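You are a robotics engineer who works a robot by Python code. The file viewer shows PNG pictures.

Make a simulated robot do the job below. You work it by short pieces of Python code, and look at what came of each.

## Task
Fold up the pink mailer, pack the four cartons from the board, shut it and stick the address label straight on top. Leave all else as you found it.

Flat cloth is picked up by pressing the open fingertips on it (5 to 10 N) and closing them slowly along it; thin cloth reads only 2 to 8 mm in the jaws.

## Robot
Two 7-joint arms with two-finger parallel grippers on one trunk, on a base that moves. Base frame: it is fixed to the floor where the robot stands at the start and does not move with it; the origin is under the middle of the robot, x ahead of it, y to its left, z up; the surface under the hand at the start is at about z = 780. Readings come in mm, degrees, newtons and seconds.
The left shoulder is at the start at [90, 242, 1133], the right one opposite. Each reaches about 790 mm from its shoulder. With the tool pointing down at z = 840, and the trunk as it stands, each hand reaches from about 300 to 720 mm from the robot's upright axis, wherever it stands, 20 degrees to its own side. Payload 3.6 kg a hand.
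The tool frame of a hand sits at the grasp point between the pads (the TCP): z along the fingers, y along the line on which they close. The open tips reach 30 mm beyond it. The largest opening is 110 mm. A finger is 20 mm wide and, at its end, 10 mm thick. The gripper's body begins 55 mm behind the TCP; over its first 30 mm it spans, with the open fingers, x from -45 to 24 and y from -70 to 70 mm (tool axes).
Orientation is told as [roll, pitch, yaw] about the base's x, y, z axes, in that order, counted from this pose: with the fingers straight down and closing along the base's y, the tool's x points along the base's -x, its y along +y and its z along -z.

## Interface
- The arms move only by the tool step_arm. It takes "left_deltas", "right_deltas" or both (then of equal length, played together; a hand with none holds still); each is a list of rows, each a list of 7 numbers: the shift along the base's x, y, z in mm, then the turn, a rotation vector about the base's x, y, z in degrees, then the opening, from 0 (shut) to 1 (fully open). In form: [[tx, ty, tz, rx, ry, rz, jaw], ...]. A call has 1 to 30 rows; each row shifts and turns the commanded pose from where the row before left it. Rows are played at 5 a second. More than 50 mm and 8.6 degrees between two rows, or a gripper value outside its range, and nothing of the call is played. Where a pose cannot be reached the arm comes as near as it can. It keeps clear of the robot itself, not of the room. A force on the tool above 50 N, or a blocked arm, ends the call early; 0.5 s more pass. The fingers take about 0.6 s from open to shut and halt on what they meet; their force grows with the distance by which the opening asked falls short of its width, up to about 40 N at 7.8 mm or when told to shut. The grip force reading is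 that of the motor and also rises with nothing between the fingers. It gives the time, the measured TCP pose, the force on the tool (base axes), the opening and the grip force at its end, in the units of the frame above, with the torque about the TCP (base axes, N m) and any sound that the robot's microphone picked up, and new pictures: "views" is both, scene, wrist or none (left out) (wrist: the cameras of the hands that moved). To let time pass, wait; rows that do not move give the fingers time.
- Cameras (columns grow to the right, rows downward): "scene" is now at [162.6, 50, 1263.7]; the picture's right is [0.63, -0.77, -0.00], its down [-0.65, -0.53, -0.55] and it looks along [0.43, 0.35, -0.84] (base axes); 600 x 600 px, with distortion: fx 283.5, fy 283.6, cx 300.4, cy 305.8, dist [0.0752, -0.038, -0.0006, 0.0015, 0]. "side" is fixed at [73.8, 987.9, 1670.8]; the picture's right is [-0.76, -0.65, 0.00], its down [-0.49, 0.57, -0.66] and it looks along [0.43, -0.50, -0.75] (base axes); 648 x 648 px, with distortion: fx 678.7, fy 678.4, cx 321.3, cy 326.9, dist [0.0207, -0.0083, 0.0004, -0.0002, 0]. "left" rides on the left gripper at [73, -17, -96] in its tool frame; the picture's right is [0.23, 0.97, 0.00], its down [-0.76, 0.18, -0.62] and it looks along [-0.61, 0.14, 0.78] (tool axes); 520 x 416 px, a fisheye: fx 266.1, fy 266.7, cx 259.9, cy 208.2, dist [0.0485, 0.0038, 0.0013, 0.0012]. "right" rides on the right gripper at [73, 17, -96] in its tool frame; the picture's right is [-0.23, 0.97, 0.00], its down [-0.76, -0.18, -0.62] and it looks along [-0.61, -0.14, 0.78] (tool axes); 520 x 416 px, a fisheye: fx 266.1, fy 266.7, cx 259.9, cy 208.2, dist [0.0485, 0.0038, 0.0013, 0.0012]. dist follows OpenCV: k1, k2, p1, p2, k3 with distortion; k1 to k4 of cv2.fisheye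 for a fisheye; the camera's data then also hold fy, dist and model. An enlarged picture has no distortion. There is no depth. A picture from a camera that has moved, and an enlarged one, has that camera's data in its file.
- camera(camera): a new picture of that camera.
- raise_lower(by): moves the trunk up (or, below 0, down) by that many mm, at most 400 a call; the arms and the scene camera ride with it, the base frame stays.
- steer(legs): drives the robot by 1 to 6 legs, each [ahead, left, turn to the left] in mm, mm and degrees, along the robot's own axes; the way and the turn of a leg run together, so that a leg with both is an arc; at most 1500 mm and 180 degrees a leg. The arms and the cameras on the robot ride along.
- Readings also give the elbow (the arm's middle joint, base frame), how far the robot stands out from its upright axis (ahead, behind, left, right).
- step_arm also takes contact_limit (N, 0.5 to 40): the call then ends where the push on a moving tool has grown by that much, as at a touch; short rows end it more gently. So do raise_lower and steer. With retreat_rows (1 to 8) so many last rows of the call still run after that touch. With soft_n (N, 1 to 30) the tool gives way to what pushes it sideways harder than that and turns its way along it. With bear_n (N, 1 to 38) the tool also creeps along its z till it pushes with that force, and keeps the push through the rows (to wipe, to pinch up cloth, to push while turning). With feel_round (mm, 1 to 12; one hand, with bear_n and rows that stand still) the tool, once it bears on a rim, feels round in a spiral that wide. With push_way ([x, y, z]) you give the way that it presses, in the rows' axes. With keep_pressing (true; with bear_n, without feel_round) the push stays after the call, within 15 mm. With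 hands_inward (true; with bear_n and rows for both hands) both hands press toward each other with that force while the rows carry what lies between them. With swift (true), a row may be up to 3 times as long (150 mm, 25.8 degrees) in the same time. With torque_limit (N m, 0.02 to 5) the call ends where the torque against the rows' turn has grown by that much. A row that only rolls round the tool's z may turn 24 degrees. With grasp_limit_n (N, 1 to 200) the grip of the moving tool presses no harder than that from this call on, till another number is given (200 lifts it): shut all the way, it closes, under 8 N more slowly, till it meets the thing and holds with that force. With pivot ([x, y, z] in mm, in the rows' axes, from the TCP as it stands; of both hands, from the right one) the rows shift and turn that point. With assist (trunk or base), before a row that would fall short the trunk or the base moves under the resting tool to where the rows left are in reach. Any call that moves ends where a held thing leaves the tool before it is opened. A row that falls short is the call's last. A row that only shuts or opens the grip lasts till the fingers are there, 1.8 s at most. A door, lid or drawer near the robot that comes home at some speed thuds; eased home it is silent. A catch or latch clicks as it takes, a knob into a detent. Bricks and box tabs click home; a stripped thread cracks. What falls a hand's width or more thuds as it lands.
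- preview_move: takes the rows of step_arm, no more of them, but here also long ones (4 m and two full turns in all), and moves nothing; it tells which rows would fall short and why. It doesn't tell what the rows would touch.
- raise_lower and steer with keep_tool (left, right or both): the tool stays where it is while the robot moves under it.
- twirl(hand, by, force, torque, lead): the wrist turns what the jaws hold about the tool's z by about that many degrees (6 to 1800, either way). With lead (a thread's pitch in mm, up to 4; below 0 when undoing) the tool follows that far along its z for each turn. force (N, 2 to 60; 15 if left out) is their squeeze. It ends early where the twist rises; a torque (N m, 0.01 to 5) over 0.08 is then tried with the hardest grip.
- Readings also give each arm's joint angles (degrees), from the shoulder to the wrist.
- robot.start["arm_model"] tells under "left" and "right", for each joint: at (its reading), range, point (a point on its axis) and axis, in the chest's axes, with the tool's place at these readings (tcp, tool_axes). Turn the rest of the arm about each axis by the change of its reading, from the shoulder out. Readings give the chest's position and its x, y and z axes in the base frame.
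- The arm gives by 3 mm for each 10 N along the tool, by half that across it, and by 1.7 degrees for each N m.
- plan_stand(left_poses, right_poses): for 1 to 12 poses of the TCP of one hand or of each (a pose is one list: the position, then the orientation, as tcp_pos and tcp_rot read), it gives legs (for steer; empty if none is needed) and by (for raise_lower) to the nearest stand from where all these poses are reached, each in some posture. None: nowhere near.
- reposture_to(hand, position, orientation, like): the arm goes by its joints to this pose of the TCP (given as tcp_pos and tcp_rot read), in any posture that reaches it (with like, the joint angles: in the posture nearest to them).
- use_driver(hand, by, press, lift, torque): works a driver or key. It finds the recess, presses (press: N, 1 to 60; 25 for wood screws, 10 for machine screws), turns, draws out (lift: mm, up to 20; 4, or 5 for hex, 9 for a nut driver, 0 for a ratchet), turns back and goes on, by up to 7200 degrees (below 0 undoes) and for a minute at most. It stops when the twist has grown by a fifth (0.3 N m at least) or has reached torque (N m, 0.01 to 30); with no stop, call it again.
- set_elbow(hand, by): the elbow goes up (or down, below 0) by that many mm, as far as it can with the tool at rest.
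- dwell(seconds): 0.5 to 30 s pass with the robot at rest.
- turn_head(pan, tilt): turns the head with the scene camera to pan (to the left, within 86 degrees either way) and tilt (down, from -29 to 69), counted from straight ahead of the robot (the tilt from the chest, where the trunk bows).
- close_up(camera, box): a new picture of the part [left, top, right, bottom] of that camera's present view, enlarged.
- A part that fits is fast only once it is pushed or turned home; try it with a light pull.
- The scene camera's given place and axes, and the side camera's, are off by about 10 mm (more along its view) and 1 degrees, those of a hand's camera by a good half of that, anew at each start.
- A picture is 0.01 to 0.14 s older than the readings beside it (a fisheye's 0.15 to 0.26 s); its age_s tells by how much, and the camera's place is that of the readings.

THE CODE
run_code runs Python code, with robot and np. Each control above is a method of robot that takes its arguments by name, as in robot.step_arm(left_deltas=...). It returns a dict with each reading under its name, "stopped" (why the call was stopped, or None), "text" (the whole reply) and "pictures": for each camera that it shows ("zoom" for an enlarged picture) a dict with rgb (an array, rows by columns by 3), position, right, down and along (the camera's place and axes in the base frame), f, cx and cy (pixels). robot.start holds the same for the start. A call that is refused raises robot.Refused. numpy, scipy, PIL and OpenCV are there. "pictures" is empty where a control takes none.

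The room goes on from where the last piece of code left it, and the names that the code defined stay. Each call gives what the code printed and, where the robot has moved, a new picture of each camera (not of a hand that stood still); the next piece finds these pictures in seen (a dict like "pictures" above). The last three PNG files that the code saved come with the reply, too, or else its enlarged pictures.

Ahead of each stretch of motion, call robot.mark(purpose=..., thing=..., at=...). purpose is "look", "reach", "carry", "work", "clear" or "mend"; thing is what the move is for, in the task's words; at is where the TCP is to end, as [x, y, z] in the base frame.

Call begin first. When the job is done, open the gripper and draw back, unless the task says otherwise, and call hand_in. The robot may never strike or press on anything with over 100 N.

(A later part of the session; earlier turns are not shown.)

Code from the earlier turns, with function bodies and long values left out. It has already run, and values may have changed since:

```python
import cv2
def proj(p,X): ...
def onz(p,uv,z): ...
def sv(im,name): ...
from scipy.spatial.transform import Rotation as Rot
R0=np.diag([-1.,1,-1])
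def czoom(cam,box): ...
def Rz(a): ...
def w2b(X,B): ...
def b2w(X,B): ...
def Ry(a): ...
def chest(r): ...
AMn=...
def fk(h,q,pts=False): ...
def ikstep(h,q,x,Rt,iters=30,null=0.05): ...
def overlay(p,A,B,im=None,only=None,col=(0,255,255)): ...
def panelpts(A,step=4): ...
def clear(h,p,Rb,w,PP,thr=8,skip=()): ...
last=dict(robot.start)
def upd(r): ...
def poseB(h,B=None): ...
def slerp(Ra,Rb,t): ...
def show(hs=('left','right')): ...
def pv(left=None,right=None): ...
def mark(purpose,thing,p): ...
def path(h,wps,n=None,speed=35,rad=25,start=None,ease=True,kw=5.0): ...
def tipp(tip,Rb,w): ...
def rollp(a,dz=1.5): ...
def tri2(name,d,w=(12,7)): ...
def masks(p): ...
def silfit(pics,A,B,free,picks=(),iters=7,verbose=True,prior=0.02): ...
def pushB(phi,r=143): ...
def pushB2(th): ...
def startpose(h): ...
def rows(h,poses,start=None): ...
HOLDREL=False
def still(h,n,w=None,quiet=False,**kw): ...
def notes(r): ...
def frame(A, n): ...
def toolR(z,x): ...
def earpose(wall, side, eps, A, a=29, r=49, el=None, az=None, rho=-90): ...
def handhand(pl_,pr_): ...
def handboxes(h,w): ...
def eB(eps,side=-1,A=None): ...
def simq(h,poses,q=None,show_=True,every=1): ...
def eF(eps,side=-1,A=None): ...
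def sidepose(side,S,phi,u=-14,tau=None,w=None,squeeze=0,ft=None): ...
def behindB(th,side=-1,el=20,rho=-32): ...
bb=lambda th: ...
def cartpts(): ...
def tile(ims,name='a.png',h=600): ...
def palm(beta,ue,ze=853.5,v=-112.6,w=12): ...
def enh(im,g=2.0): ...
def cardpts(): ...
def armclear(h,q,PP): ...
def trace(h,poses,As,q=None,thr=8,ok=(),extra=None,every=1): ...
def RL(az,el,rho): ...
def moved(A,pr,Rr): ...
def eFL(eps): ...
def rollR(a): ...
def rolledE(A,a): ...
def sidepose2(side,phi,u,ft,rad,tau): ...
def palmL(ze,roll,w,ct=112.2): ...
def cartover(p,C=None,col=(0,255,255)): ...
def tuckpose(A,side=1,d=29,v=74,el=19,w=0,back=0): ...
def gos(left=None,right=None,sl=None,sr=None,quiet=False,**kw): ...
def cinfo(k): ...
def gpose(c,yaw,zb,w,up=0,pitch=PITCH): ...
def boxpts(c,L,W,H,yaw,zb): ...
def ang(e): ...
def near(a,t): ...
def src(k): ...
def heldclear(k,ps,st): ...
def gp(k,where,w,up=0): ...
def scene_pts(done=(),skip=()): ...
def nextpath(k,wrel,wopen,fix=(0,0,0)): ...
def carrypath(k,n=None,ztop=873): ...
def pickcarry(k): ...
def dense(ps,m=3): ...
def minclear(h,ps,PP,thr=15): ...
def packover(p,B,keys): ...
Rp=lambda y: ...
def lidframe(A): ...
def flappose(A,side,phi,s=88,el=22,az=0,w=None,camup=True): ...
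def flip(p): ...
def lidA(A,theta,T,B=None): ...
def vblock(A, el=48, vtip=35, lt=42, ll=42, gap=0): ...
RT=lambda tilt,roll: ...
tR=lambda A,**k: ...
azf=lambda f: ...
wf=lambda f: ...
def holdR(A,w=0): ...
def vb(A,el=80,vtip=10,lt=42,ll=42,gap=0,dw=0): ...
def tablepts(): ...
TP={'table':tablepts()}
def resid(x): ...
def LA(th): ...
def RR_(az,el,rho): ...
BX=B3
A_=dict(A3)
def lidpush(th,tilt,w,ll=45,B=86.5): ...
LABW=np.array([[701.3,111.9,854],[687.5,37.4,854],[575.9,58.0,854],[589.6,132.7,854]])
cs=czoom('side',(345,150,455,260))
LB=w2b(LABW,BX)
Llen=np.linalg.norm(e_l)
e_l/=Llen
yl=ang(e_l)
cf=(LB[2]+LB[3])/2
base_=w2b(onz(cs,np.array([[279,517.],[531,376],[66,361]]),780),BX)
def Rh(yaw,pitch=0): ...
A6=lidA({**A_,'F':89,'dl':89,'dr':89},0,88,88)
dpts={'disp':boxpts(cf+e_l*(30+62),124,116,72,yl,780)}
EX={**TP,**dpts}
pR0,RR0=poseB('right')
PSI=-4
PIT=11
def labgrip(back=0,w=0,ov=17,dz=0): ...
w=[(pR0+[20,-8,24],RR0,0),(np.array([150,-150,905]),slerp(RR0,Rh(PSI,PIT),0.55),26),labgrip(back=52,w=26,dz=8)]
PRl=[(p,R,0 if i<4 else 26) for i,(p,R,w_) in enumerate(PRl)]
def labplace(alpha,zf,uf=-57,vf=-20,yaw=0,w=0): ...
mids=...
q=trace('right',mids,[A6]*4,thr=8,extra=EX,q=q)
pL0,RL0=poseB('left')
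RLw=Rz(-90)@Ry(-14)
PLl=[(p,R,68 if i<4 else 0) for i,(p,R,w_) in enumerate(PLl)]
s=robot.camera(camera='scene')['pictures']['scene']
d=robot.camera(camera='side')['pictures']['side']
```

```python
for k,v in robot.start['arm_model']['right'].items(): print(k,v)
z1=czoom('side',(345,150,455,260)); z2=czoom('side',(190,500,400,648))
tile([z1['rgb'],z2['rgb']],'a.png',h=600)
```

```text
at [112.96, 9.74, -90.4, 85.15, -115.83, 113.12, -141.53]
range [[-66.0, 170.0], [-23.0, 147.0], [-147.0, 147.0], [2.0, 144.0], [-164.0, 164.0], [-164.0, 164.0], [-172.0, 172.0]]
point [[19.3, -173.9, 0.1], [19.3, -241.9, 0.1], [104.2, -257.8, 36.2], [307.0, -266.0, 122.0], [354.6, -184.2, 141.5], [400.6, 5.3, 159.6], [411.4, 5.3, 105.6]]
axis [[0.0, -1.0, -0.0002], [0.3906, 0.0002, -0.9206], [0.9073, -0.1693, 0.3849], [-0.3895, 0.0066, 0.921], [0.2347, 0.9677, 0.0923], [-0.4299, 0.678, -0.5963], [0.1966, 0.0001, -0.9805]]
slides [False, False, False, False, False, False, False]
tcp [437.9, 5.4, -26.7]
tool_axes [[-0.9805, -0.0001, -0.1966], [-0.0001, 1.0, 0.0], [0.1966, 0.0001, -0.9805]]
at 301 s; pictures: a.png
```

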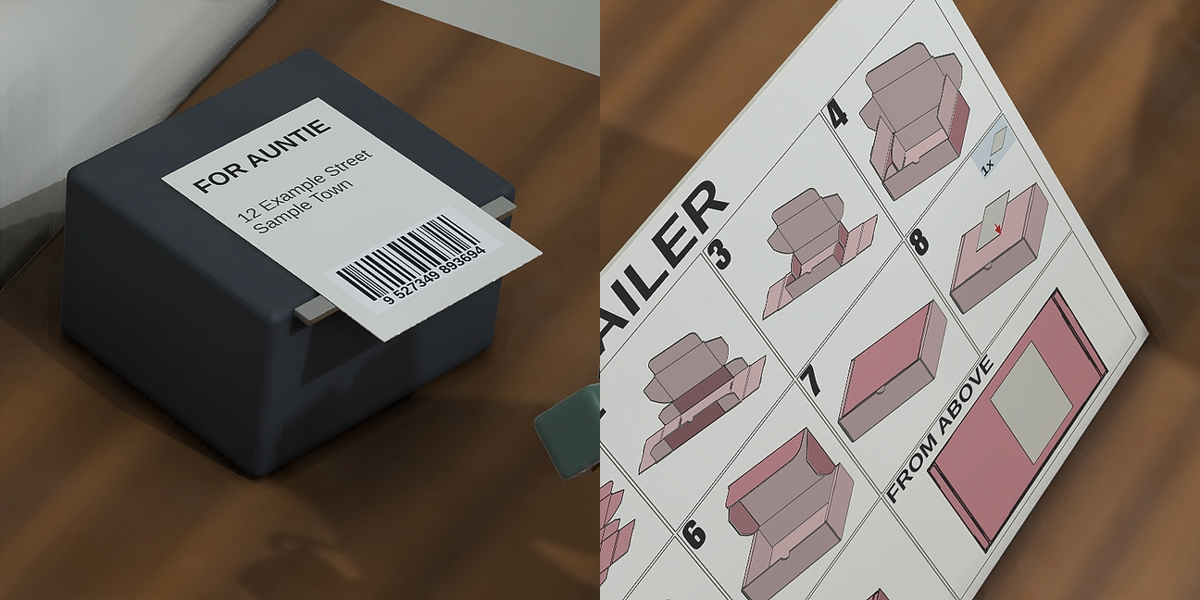

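```python
show()
print(robot.preview_move(right_deltas=[[0,0,5,0,0,0,0]]).keys())
def tochest(pose_):
    cp,cR=chest(last);cp=w2b(cp,BX);cR=Rz(BX[1]).T@cR
    return cR.T@(np.array(pose_[0])-cp),cR.T@pose_[1]@R0
def fkB(h,q):
    cp,cR=chest(last);cp=w2b(cp,BX);cR=Rz(BX[1]).T@cR
    x,Rt,P_,Ax=fk(h,q,True)
    return cR@x+cp,cR@Rt@R0.T,P_@cR.T+cp
rng=np.random.default_rng(0)
def sols(h,pose_,n=60):
    x,Rt=tochest(pose_);rg=AMn[h]['rg'];out=[]
    for k in range(n):
        q0=rg[:,0]+(rg[:,1]-rg[:,0])*(0.1+0.8*rng.random(7));q0[:4]=np.array([70,20,-60,50])+rng.normal(0,1,4)*[25,15,40,15]
        q0=np.clip(q0,rg[:,0],rg[:,1])
        q,ep,er=ikstep(h,q0,x,Rt,iters=60,null=0.0)
        if ep<0.5 and er<0.3: out.append(q)
    return out
for PSI,PIT in((-12,2),):
  for fl in(0,1):
    g=labgrip(w=26);g=flip(g) if fl else g
    S=sols('right',g)
    print(PSI,PIT,fl,len(S))
    for q in sorted(S,key=lambda q:(np.sign(q[5]),q[2]))[::2]:
        p,R,P_=fkB('right',q);print('  ',q.round().astype(int),'elbow',P_[3].round(),'wrist',P_[5].round())
```

```text
left pos [-53.4 -10.3 873.3] rpy [ 14.2  -9.6 -92.6] F [-5.3  0.4  0.6] T [0.02 0.1  0.  ] w 53.2 g 1.9 q [  78.    4.  -81.   98.   89. -108.   31.]
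right pos [ 90.3 -51.4 828.5] rpy [ -38.    -1.  -161.6] F [ 5.8 -1.1 -0.5] T [-0.04 -0.05 -0.13] w 0.0 g 30.2 q [ 80.  24. -78.  52. -96.  92. -25.]
dict_keys(['stopped', 'text', 'every row is in reach', 'pictures'])
-12 2 0 48
   [  92   13 -147   51   14  -66   79] elbow [-111. -225. 1065.] wrist [  84. -160.  862.]
   [  89   17 -136   51    7  -65   73] elbow [-117. -240. 1053.] wrist [  84. -160.  862.]
   [  80   22 -109   51  -10  -60   58] elbow [-136. -264. 1018.] wrist [  84. -160.  862.]
   [ 70  24 -84  51 -25 -54  45] elbow [-155. -268.  984.] wrist [  84. -160.  862.]
   [ 68  23 -80  51 -28 -53  43] elbow [-159. -267.  977.] wrist [  84. -160.  862.]
   [ 67  23 -78  51 -29 -52  42] elbow [-160. -267.  975.] wrist [  84. -160.  862.]
   [ 63  22 -67  51 -36 -48  36] elbow [-169. -262.  959.] wrist [  84. -160.  862.]
   [ 62  21 -64  51 -38 -47  35] elbow [-171. -260.  956.] wrist [  84. -160.  862.]
   [ 60  20 -59  51 -41 -45  32] elbow [-175. -256.  949.] wrist [  84. -160.  861.]
   [ 58  19 -54  51 -44 -43  29] elbow [-178. -252.  943.] wrist [  84. -160.  861.]
   [ 56  18 -48  51 -48 -40  26] elbow [-182. -246.  935.] wrist [  84. -160.  861.]
   [ 55  17 -45  51 -50 -39  25] elbow [-184. -243.  932.] wrist [  84. -160.  861.]
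   [ 49   5 -13  51 -75 -23   9] elbow [-200. -192.  906.] wrist [  84. -160.  861.]
   [ 48   1  -5  51 -83 -18   7] elbow [-202. -177.  904.] wrist [  84. -160.  861.]
   [  50  -10   21   51 -141   -5   34] elbow [-200. -128.  910.] wrist [  84. -160.  862.]
   [  50  -11   24   51 -161   -4   51] elbow [-199. -123.  912.] wrist [  84. -160.  862.]
   [  50  -11   24   51 -163   -4   52] elbow [-199. -123.  913.] wrist [  84. -160.  862.]
   [  50  -11   24   51 -163   -4   52] elbow [-199. -123.  913.] wrist [  84. -160.  862.]
   [ 54 -17  42  51 109 -10 126] elbow [-190.  -96.  929.] wrist [  84. -160.  862.]
   [  72   24  -89   51  128   55 -162] elbow [-151. -269.  990.] wrist [  84. -160.  862.]
   [  66   23  -75   51  122   51 -166] elbow [-162. -266.  971.] wrist [  84. -160.  862.]
   [  50  -11   24   51   16    4 -131] elbow [-199. -123.  912.] wrist [  84. -160.  861.]
   [  50  -11   25   51    4    4 -120] elbow [-198. -121.  914.] wrist [  84. -160.  861.]
   [  51  -12   27   51  -11    4 -107] elbow [-197. -118.  915.] wrist [  84. -160.  861.]
-12 2 1 49
   [  90   16 -138   51    8  -65 -106] elbow [-116. -238. 1055.] wrist [  84. -160.  861.]
   [  88   18 -132   51    4  -65 -109] elbow [-120. -244. 1049.] wrist [  84. -160.  861.]
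   [  81   22 -112   51   -8  -61 -120] elbow [-133. -262. 1023.] wrist [  84. -160.  861.]
   [  73   24  -92   51  -21  -56 -131] elbow [-149. -268.  994.] wrist [  84. -160.  861.]
   [  70   24  -84   51  -25  -54 -135] elbow [-155. -268.  984.] wrist [  84. -160.  861.]
   [  62   21  -64   51  -38  -47 -146] elbow [-171. -260.  955.] wrist [  84. -160.  861.]
   [  48    4  -11   51  -77  -22 -171] elbow [-201. -189.  905.] wrist [  84. -160.  861.]
   [  50  -11   24   51 -162   -4 -129] elbow [-199. -123.  912.] wrist [  84. -160.  861.]
   [  50  -11   24   51 -163   -4 -127] elbow [-199. -123.  913.] wrist [  84. -160.  861.]
   [ 52 -15  35  51 127  -7 -66] elbow [-194. -106.  922.] wrist [  84. -160.  861.]
   [ 62 -23  66  51  88 -22 -47] elbow [-174.  -73.  959.] wrist [  84. -160.  861.]
   [  76   23 -100   51  133   58   22] elbow [-143. -267. 1006.] wrist [  84. -160.  861.]
   [ 68  23 -79  51 124  52  15] elbow [-159. -267.  976.] wrist [  84. -160.  861.]
   [ 62  21 -65  51 118  47  10] elbow [-170. -260.  956.] wrist [  84. -160.  861.]
   [ 61  21 -61  51 116  46   9] elbow [-173. -258.  952.] wrist [  84. -160.  861.]
   [ 55  17 -45  51 109  39   5] elbow [-184. -242.  932.] wrist [  84. -160.  861.]
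   [ 50   9 -23  51  99  28   0] elbow [-197. -210.  911.] wrist [  84. -160.  861.]
   [48 -3  4 51 79 13  0] elbow [-202. -159.  904.] wrist [  84. -160.  861.]
   [49 -6 12 51 67  9  7] elbow [-202. -144.  906.] wrist [  84. -160.  861.]
   [49 -8 16 51 57  7 14] elbow [-201. -137.  908.] wrist [  84. -160.  861.]
   [50 -9 20 51 39  5 29] elbow [-200. -129.  910.] wrist [  84. -160.  861.]
   [ 50 -11  24  51   9   4  56] elbow [-198. -122.  913.] wrist [  84. -160.  861.]
   [ 51 -13  28  51 -20   4  81] elbow [-197. -116.  916.] wrist [  84. -160.  861.]
   [ 53 -16  38  51 -68   8 118] elbow [-192. -101.  926.] wrist [  84. -160.  861.]
   [ 55 -18  42  51 -77  10 122] elbow [-190.  -95.  930.] wrist [  84. -160.  861.]
at 301 s; pictures: scene, side
```

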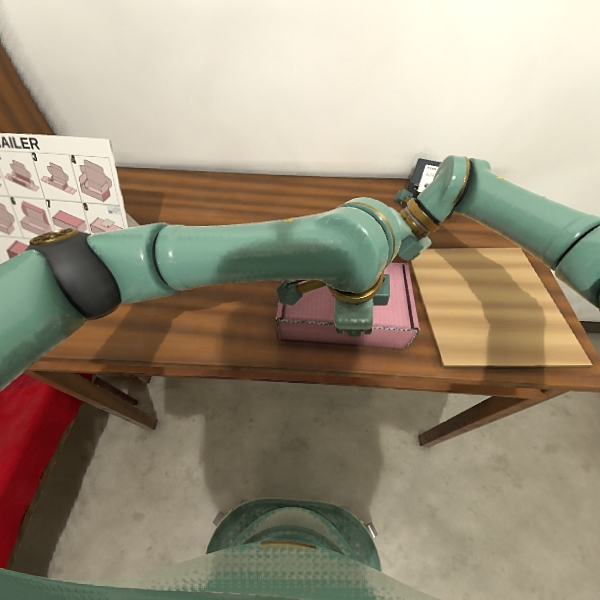

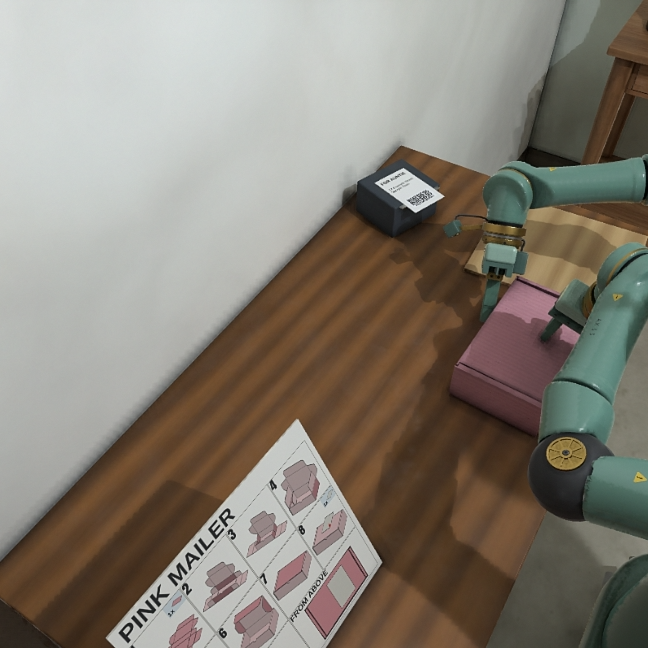

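```python
print({k:(v.shape,v.min(0).round(),v.max(0).round()) for k,v in EX.items()})
PPc=dict(panelpts(A6));PPc.update(EX)
def evalq(h,q,w,thr=30):
    p,Rb,P_=fkB(h,q)
    cl={}
    for n,b,d in clear(h,p,Rb,w,PPc,thr=thr):
        if d<cl.get(n,(99,))[0]: cl[n]=(d,b)
    ac={k:v for k,v in armclear(h,q,PPc).items() if v<thr}
    m=lambda D,key:sorted(D.items(),key=key)[:3]
    return p,m(cl,lambda kv:kv[1][0]),m(ac,lambda kv:kv[1]),P_
q0=np.array(last['right_joint angles'],float)
p0,Rb0=poseB('right');print(fkB('right',q0)[0]-p0)
PSI,PIT=0,3
g=labgrip(back=45,w=26,dz=10)
x,Rt=tochest(g);qg,ep,er=ikstep('right',[72,26,-88,60,-25,-45,45],x,Rt,iters=60,null=0);print(qg.round(),ep,er,g[0])
lift=(p0+[22,-22,62],Rb0,26);x,Rt=tochest(lift);ql,ep,er=ikstep('right',q0,x,Rt,iters=60,null=0.0);print(ql.round())
for t in np.linspace(0,1,13):
    q=ql+(qg-ql)*t;p,cl,ac,P_=evalq('right',q,26);print(round(t,2),p.round(),P_[5].round(),cl,ac)
```

```text
{'table': ((6624, 3), array([-114., -440.,  780.]), array([158., 418., 786.])), 'disp': ((3960, 3), array([ 294., -303.,  780.]), array([ 447., -154.,  852.]))}
[ 0.66 -0.88 -0.31]
[ 70.  39. -88.  73. -30. -50.  46.] 2.604892696897332e-13 2.854379235940829e-14 [ 224.06 -205.57  865.13]
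[ 87.  24. -79.  48. -96. 101. -29.]
0.0 [112. -73. 891.] [ 152. -183. 1040.] [('L', (26.7, 'tip+')), ('B', (27.0, 'tip+'))] []
0.08 [130. -67. 877.] [ 145. -185. 1025.] [] []
0.17 [148. -62. 868.] [ 138. -187. 1011.] [] []
0.25 [166. -58. 863.] [ 131. -189.  996.] [] []
0.33 [184. -58. 861.] [ 123. -191.  981.] [] []
0.42 [200. -61. 861.] [ 114. -193.  967.] [] []
0.5 [214. -69. 863.] [ 104. -194.  953.] [] []
0.58 [226. -82. 865.] [  94. -196.  939.] [] []
0.67 [235. -99. 867.] [  83. -198.  925.] [] []
0.75 [ 239. -121.  868.] [  72. -200.  912.] [] []
0.83 [ 239. -147.  868.] [  60. -202.  899.] [] []
0.92 [ 234. -176.  867.] [  47. -204.  887.] [('table', (27.7, 'rail'))] []
1.0 [ 224. -206.  865.] [  34. -206.  875.] [('table', (23.0, 'rail'))] [('table', 21)]
at 301 s; pictures: none, as the robot has not moved
```

```python
PRu=path('right',[(p0+[12,-3,8],Rb0,0),(p0+[18,-14,40],Rb0,0),(p0+[22,-22,62],Rb0,0)],n=6,rad=10)
PRu=[(p,R,0 if i<3 else 26) for i,(p,R,w) in enumerate(PRu)]
print(minclear('right',PRu,PPc,thr=12),minclear('left',PLl[1:],PPc,thr=12))
print(HOLDREL, startpose('left')[0].round(1), startpose('right')[0].round(1))
mark('clear','pink mailer',PLl[-1][0])
r=gos(left=PLl,right=PRu)
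```

```text
{('B', 'tip+'): 11.4, ('B', 'tip-'): 8.9, ('B', 'fin-'): 10.7, ('L', 'tip-'): 11.8} {}
False [-52.  -10.4 873.1] [ 88.8 -51.1 828.6]
t 302.7 None []
left pos [ 14.3 150.  965.1] rpy [  0.1 -14.2 -89.9] F [0.4 0.3 0.2] T [ 0.02 -0.03  0.  ] w 0.2 g 28.5 q [  86.   26.  -66.   95.  122. -116.   13.]
right pos [111.8 -74.9 890.8] rpy [ -38.2   -1.3 -161.4] F [0.5 0.8 0.6] T [-0.02  0.    0.  ] w 26.0 g 0.2 q [ 88.  24. -79.  47. -96. 102. -30.]
at 303 s; pictures: scene, right, left, side
```

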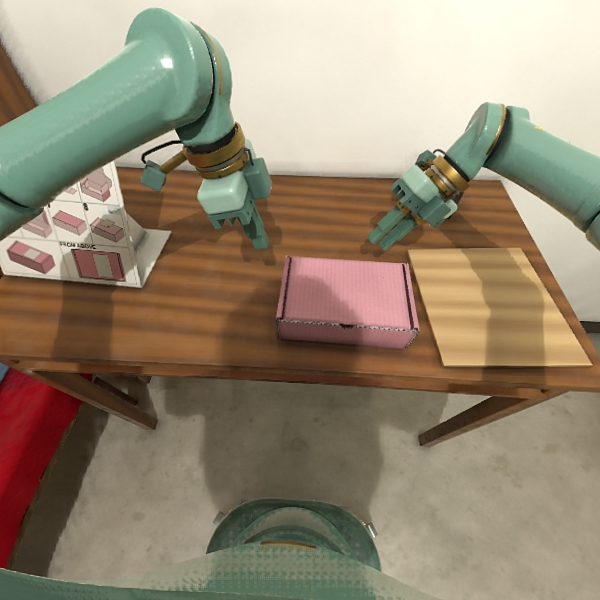

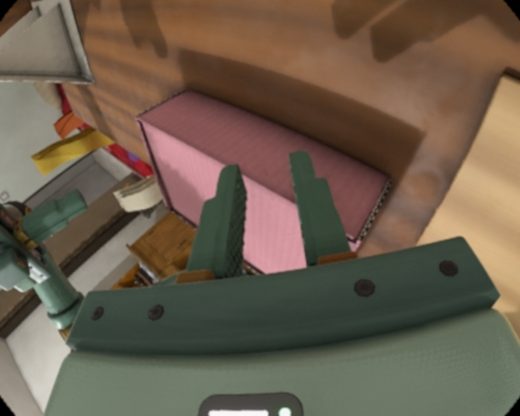

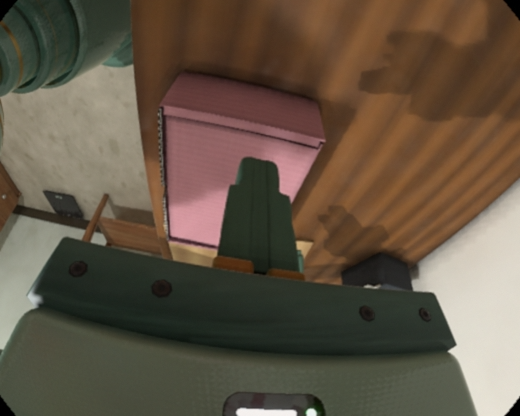

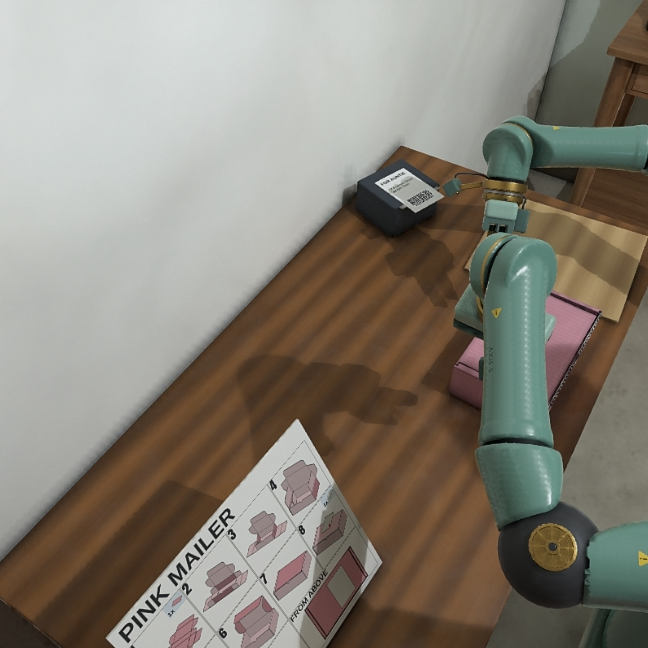

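```python
zs=czoom('scene',(265,235,435,365)); zl=czoom('left',(130,50,360,270)); zd=czoom('side',(520,280,620,420))
tile([zs['rgb'],zl['rgb'],zd['rgb']],'a.png',h=600)
print(A6)
A7,BX7=silfit([zs,zl,czoom('right',(110,70,410,290))],A6,BX,['x','y','yaw'] if False else [],iters=1) if False else (A6,BX)
```

```text
{'F': 89, 'B': 88, 'L': 92, 'dr': 89, 'eBl': 90, 'eBr': 90, 'eFr': 90, 'Sr': 90, 'Mr': 82, 'Ir': 98, 'dl': 89, 'eFl': 90, 'Sl': 90, 'Ml': 82, 'Il': 98, 'T': 88}
at 303 s; pictures: a.png
```

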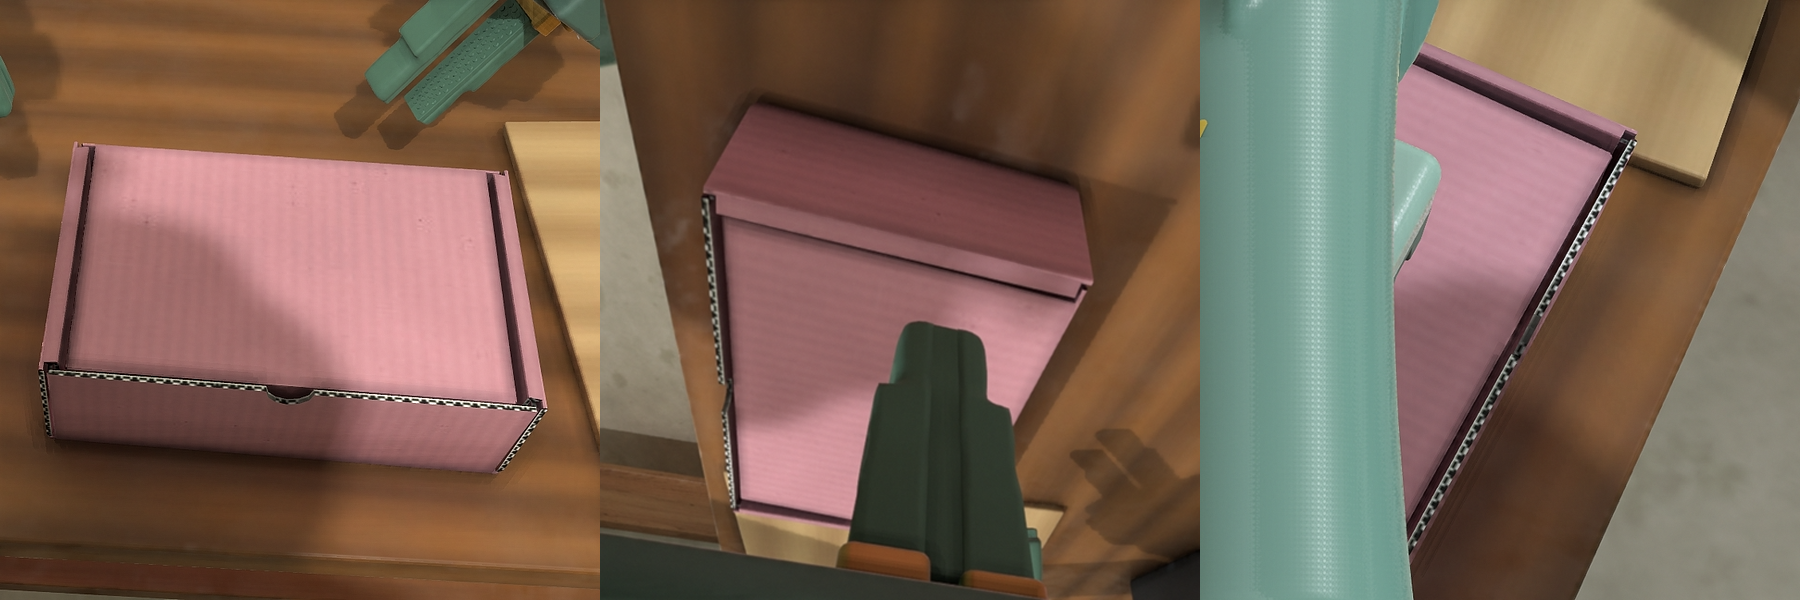

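```python
zr=czoom('right',(110,70,410,290))
A7,BX7=silfit([zs,zl,zr,czoom('side',(440,270,610,440))],A6,BX,['u','v','a'])
A8,BX8=silfit([zs],A6,BX,['u','v','a'])
print(w2b(BX7[0],BX).round(1),BX7[1]-BX[1],w2b(BX8[0],BX).round(1),BX8[1]-BX[1])
zc=czoom('scene',(50,210,150,310)); zc2=czoom('side',(290,525,390,640))
tile([overlay(zs,A7,BX7),zc['rgb'],zc2['rgb']],'a.png',h=600)
```

```text
fit {'u': 1.5, 'v': 0.0, 'a': -0.8} sd [0.1 0.1 0.1] med 1.46 B in B0 [ -52.1 -118.6    0. ] -1.92
fit {'u': -0.3, 'v': -1.7, 'a': -0.5} sd [0.2 0.1 0.1] med 0.66 B in B0 [ -54.  -120.3    0. ] -1.6
[1.5 0.  0. ] -0.7788864872219676 [-0.3 -1.7  0. ] -0.4575837852549869
at 303 s; pictures: a.png
```

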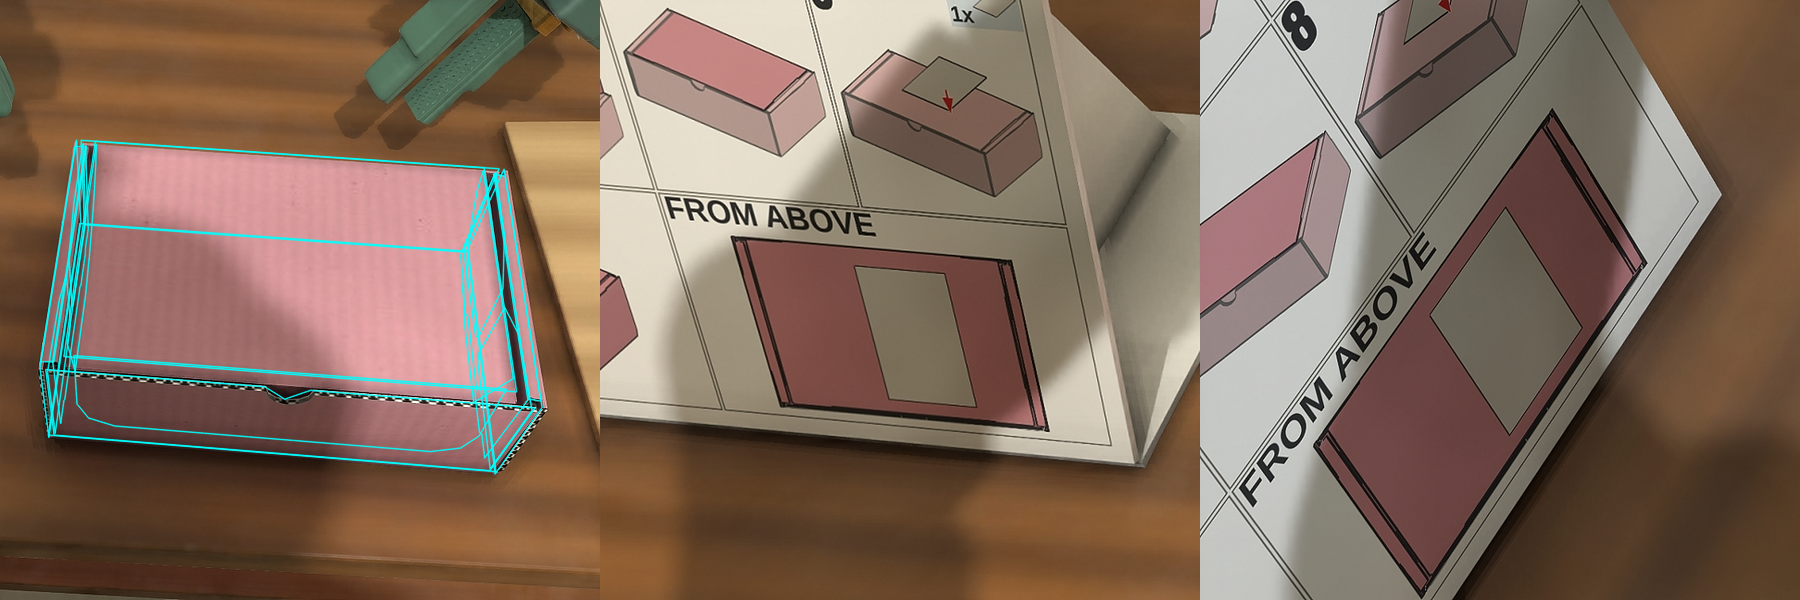

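```python
print(w2b(LABW,BX).round(1))
print([k for k in last if 'right' in k])
p0,Rb0=poseB('right');print(last['right_tcp_rot'],Rot.from_matrix(Rz(BX[1])@Rb0).as_euler('xyz',degrees=True))
q0=np.array(last['right_joint angles'],float)
PSI,PIT=0,2
g=labgrip(back=42,w=26,dz=6)
x,Rt=tochest(g);qg,ep,er=ikstep('right',[74,30,-92,60,-25,-45,45],x,Rt,iters=60,null=0);print(qg.round(),ep,er,g[0])
for t in np.linspace(0,1,13):
    q=q0+(qg-q0)*t;p,cl,ac,P_=evalq('right',q,26,thr=45);print(round(t,2),p.round(),P_[5].round(),cl,ac)
# onward: pinch, lift, carry, place
seq=[labgrip(w=26),labgrip(back=10,dz=30),labplace(5,900,uf=60,vf=-110,yaw=-8),labplace(9,885),labplace(9,870)]
q=trace('right',seq,[A6]*len(seq),q=qg,extra=EX)
```

```text
[[ 402.5 -199.   854. ]
 [ 379.4 -271.1  854. ]
 [ 271.3 -236.5  854. ]
 [ 294.4 -164.2  854. ]]
['right_tcp_pos', 'right_tcp_rot', 'right_ft_force', 'right_wrist_torque', 'right_width', 'right_grasp_force', 'right_joint angles', 'right_elbow', "right joints allow a turn about the tool's z of", 'right_mean force', 'right_still pressing with']
[-38.2, -1.3, -154.1] [ -38.2   -1.3 -154.1]
[ 71.  38. -91.  70. -31. -51.  50.] 3.457650183405701e-13 1.575668951309973e-14 [ 227.04 -205.57  860.75]
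0.0 [112. -75. 891.] [ 153. -186. 1041.] [('L', (26.9, 'tip+')), ('B', (27.2, 'tip+')), ('dr', (39.2, 'tip+'))] []
0.08 [131. -70. 876.] [ 147. -187. 1025.] [('L', (42.5, 'tip-')), ('B', (42.7, 'tip-'))] []
0.17 [150. -65. 866.] [ 140. -189. 1010.] [] []
0.25 [169. -62. 859.] [ 133. -190.  995.] [('table', (41.5, 'tip+'))] []
0.33 [187. -62. 856.] [ 125. -192.  980.] [] []
0.42 [203. -65. 855.] [ 116. -193.  965.] [] []
0.5 [218. -73. 855.] [ 107. -195.  950.] [] []
0.58 [230. -86. 857.] [  97. -197.  935.] [('table', (43.4, 'rail'))] []
0.67 [ 238. -103.  859.] [  86. -198.  921.] [('table', (38.8, 'rail')), ('Sr', (44.1, 'wrist'))] []
0.75 [ 243. -124.  861.] [  75. -200.  907.] [('table', (32.4, 'rail')), ('Sr', (39.9, 'wrist')), ('Mr', (41.5, 'wrist'))] [('Sr', 43), ('Mr', 44)]
0.83 [ 243. -149.  861.] [  63. -202.  894.] [('table', (26.3, 'rail')), ('Sr', (38.6, 'wrist')), ('Mr', (39.6, 'wrist'))] [('Sr', 37), ('Mr', 38), ('B', 39)]
0.92 [ 237. -177.  861.] [  50. -204.  880.] [('table', (21.9, 'rail')), ('Sr', (40.1, 'wrist')), ('Mr', (40.4, 'wrist'))] [('table', 27), ('Sr', 31), ('Mr', 32)]
1.0 [ 227. -206.  861.] [  37. -206.  867.] [('table', (17.6, 'rail')), ('Mr', (44.3, 'wrist')), ('Sr', (44.6, 'wrist'))] [('table', 14), ('Sr', 27), ('Mr', 28)]
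0 [ 269. -206.  855.] [ 73  29 -92  53 -39 -42  57] [] {'B': 28, 'Sr': 26, 'Mr': 27, 'table': 11} tb 
1 [ 259. -206.  885.] [ 75  35 -91  64 -31 -45  49] [] {} tb 
2 [  47. -117.  901.] [ 63  53 -90 120 -18 -73  36] [('F', 'body', 5.1), ('L', 'rail', -1.9), ('L', 'body', -0.5), ('T', 'body', 7.0), ('eFr', 'rail', 1.8), ('eFr', 'body', 3.8), ('dr', 'rail', -0.9), ('dr', 'body', -0.8), ('Sr', 'rail', -4.6), ('Sr', 'body', -1.5), ('Mr', 'rail', -4.3), ('Mr', 'body', -1.3), ('Ir', 'rail', -4.7), ('Ir', 'body', -1.7)] {} tb 
3 [-68. -29. 887.] [ 52  45 -94 134 -18 -88  29] [] {} tb 
4 [-68. -29. 872.] [ 51  45 -95 131 -21 -87  31] [('F', 'fin+', 6.7), ('L', 'tip+', 5.8), ('L', 'fin+', 4.3), ('T', 'fin+', 4.2)] {} tb
at 303 s; pictures: none, as the robot has not moved
```

```python
mark('reach','address label',labgrip(w=26)[0])
pos=[float(x) for x in b2w(g[0],BX)];ori=[float(x) for x in Rot.from_matrix(Rz(BX[1])@g[1]).as_euler('xyz',degrees=True)]
print(pos,ori)
print(np.degrees(Rot.from_matrix(Rot.from_euler('xyz',ori,degrees=True).as_matrix().T@Rz(BX[1])@g[1]).magnitude()))
r=upd(robot.reposture_to(hand='right',position=pos,orientation=ori,like=[float(x) for x in qg]))
print(r['time_s'],r['stopped'],notes(r));show(['right'])
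```

```text
[528.0656971920253, 83.1138720264264, 860.7503391791038] [-88.00000000000001, 0.0, 97.2926142583549]
1.297518804928066e-14
306.1 None []
right pos [ 227.1 -205.8  861. ] rpy [-87.9   0.2  90.1] F [ 0.8 -0.2  0.4] T [-0.02 -0.03  0.01] w 26.0 g 0.0 q [ 68.  38. -86.  70. -34. -48.  48.]
at 306 s; pictures: scene, right, side
```

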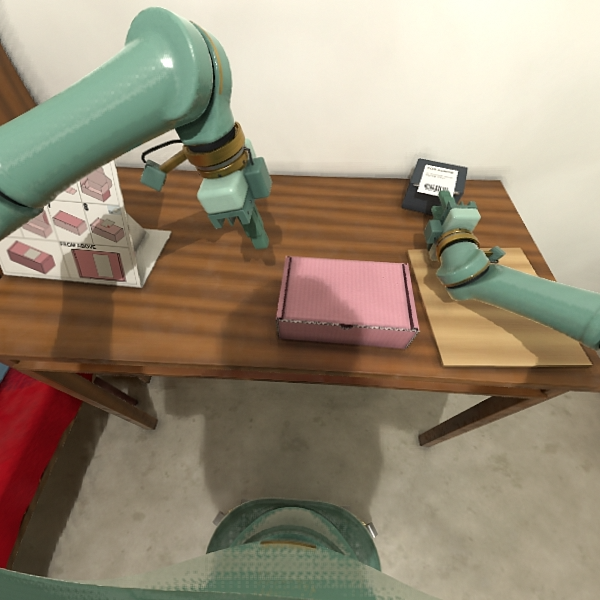

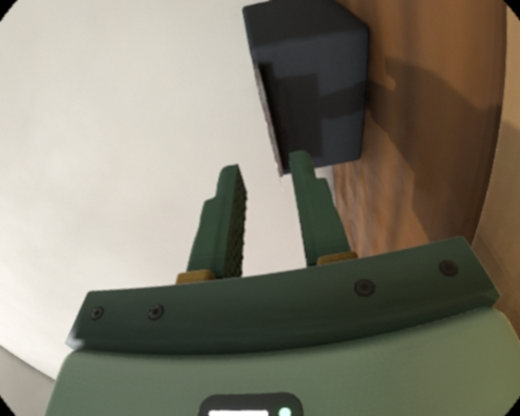

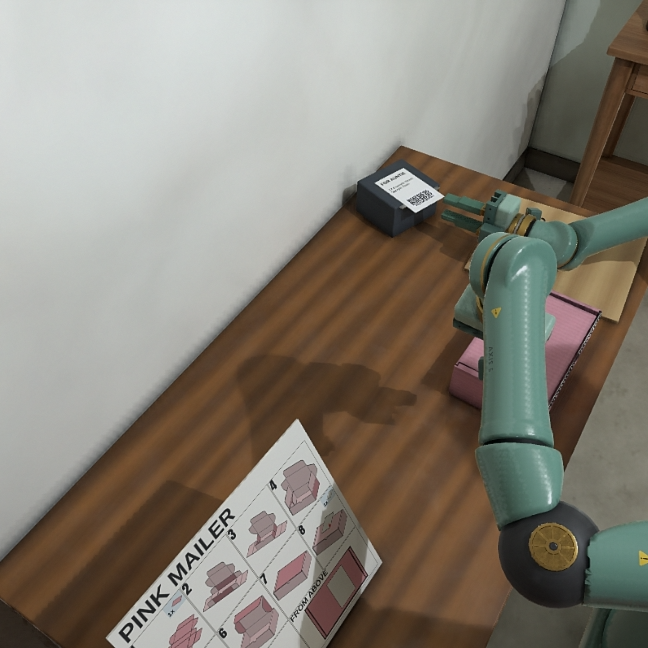

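```python
def drawpts(p,Xs,im=None,col=(255,0,0),closed=True):
    im=(p['rgb'] if im is None else im).copy();uv=proj(p,b2w(np.array(Xs,float),BX))
    for a in uv: cv2.circle(im,tuple(np.round(a).astype(int)),3,col,1)
    return im
LB=w2b(LABW,BX)
def tippts(h):
    p,Rb=poseB(h);R=Rb@R0;w=last[h+'_width']
    return np.array([p+R@[sx*10,sy*w/2,30] for sx in(-1,1) for sy in(-1,1)])
zr=czoom('right',(200,30,360,210)); zs=czoom('scene',(395,150,480,235)); zd=czoom('side',(365,150,485,260))
ims=[drawpts(p,tippts('right'),drawpts(p,LB),col=(0,255,255)) for p in (zr,zs,zd)]
print([p['rgb'].shape for p in (zr,zs,zd)])
sv(ims[0],'a.png');sv(ims[1],'b.png');sv(ims[2],'c.png')
```

```text
[(520, 520, 3), (600, 600, 3), (648, 648, 3)]
at 306 s; pictures: a.png, b.png, c.png
```

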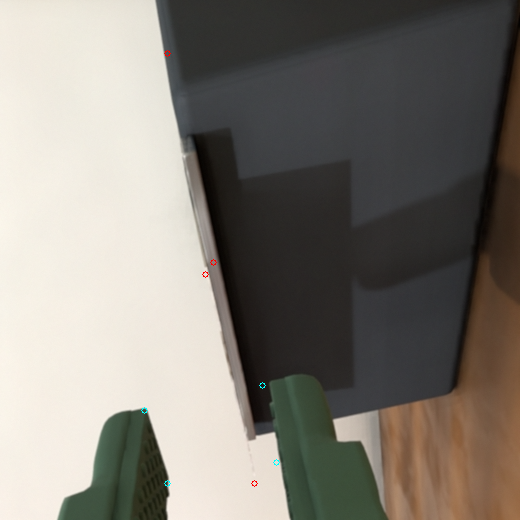

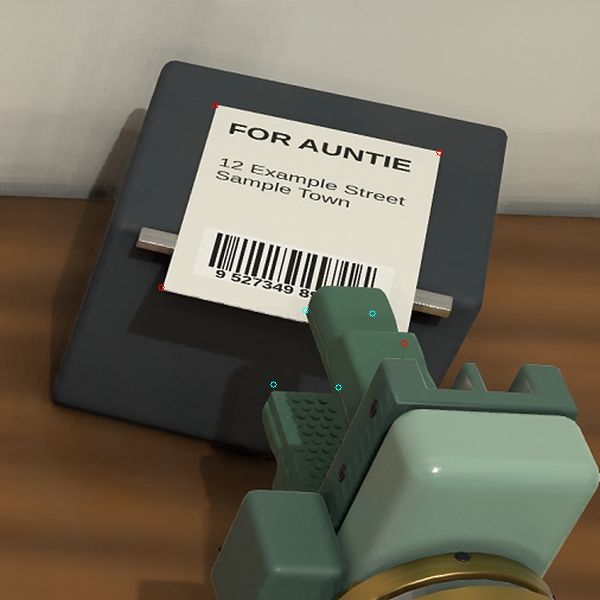

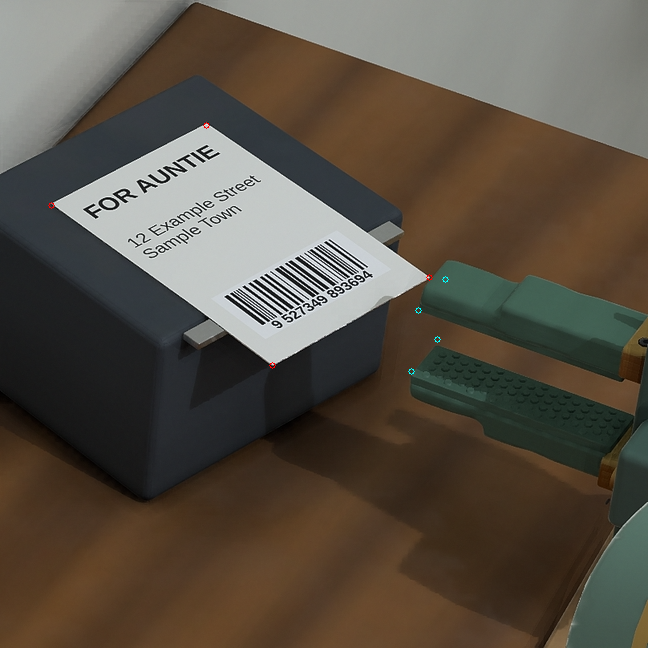

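```python
PIT=1
G=labgrip(w=26,ov=18,dz=1.2)
PG=path('right',[G],n=6)
PG=PG+[(G[0],G[1],0)]*1
print(minclear('right',PG[:-1],PPc,thr=20))
mark('reach','address label',G[0])
r=gos(right=PG[:-1],contact_limit=4)
if not r['stopped']:
    zr=czoom('right',(200,70,330,230)); zs=czoom('scene',(395,150,480,235)); zd=czoom('side',(365,150,485,260))
    tile([zr['rgb'],zs['rgb'],zd['rgb']],'a.png',h=600)
```

```text
{('table', 'rail'): 17.0, ('table', 'body'): 14.4, ('disp', 'tip+'): 9.2, ('disp', 'tip-'): 18.3}
t 308.3 None []
right pos [ 269.9 -205.8  856.1] rpy [-89.    0.1  90.1] F [0.1 0.6 0.8] T [ 0.01 -0.03  0.01] w 26.0 g 0.1 q [ 70.  29. -86.  51. -45. -41.  57.]
at 308 s; pictures: scene, right, side, a.png
```

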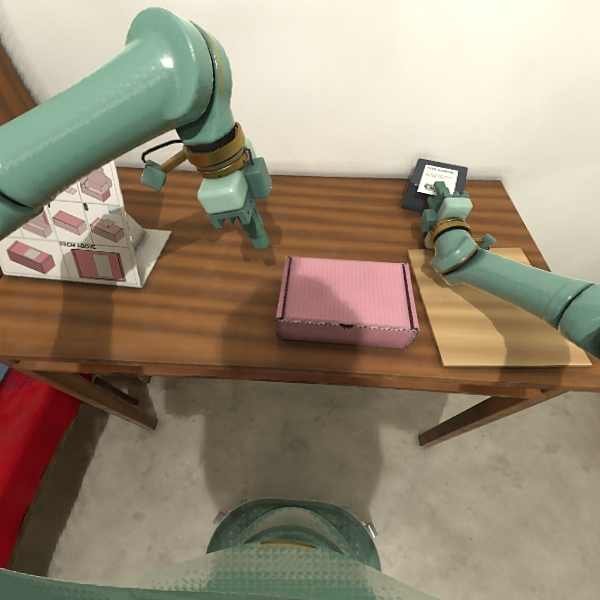

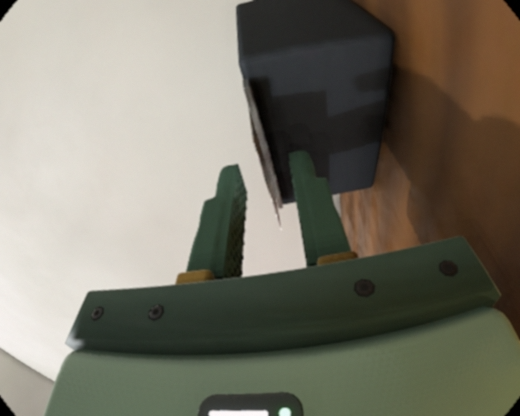

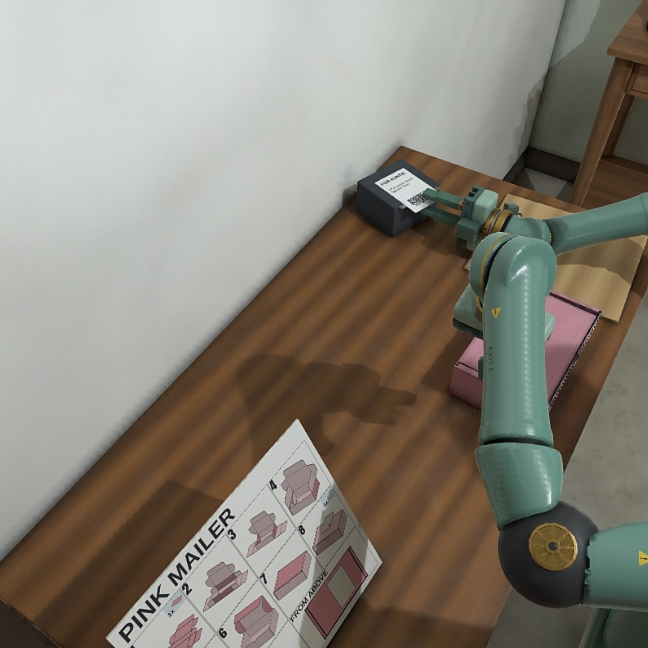

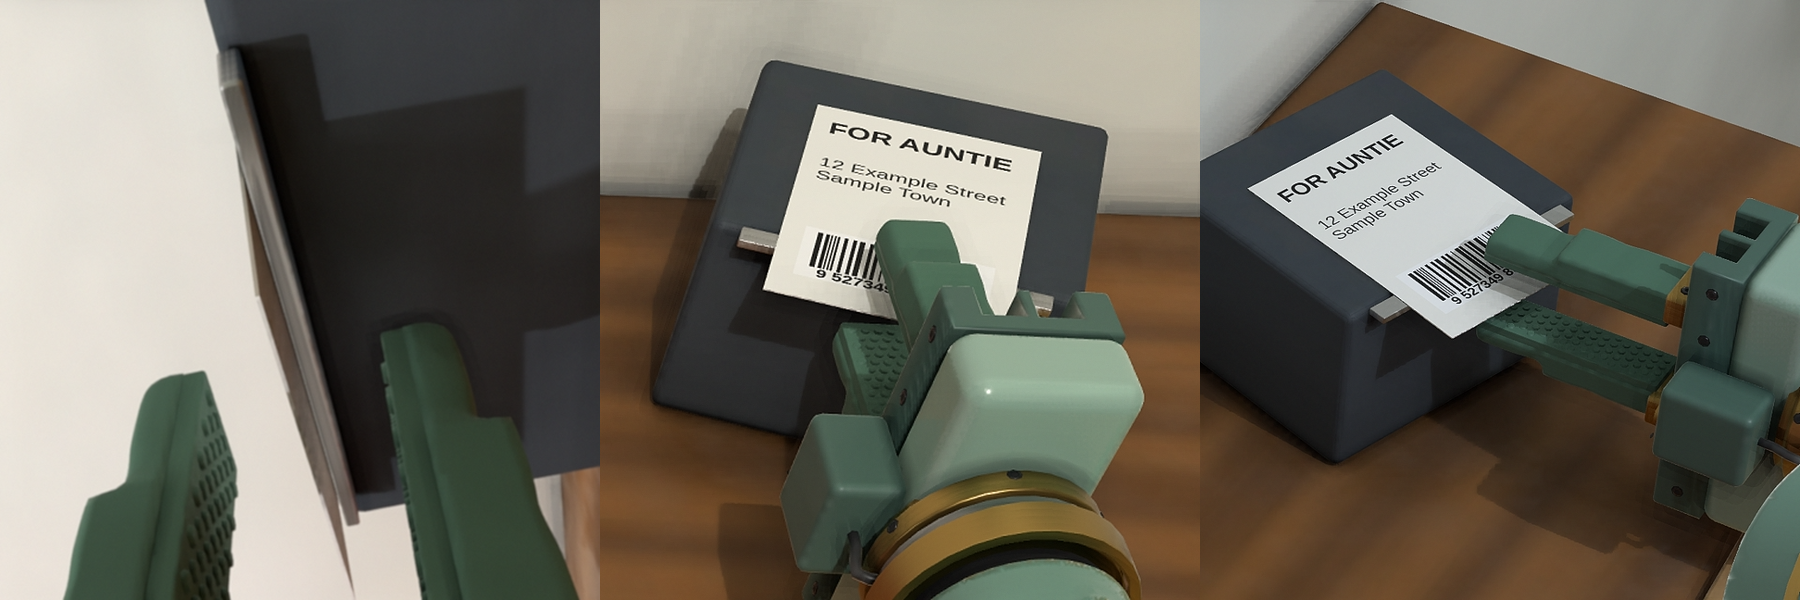

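```python
mark('reach','address label',G[0])
r=still('right',2,w=0)
zr=czoom('right',(200,70,330,230)); zs=czoom('scene',(395,150,480,235)); zd=czoom('side',(365,150,485,260))
tile([zr['rgb'],zs['rgb'],zd['rgb']],'a.png',h=600)
```

```text
t 309.0 None []
right pos [ 270.2 -205.8  855.7] rpy [-89.2  -0.4  90.1] F [1.1 0.7 1.4] T [-0.06 -0.09  0.06] w 0.0 g 39.4 q [ 70.  29. -86.  52. -45. -41.  57.]
at 309 s; pictures: scene, right, side, a.png
```

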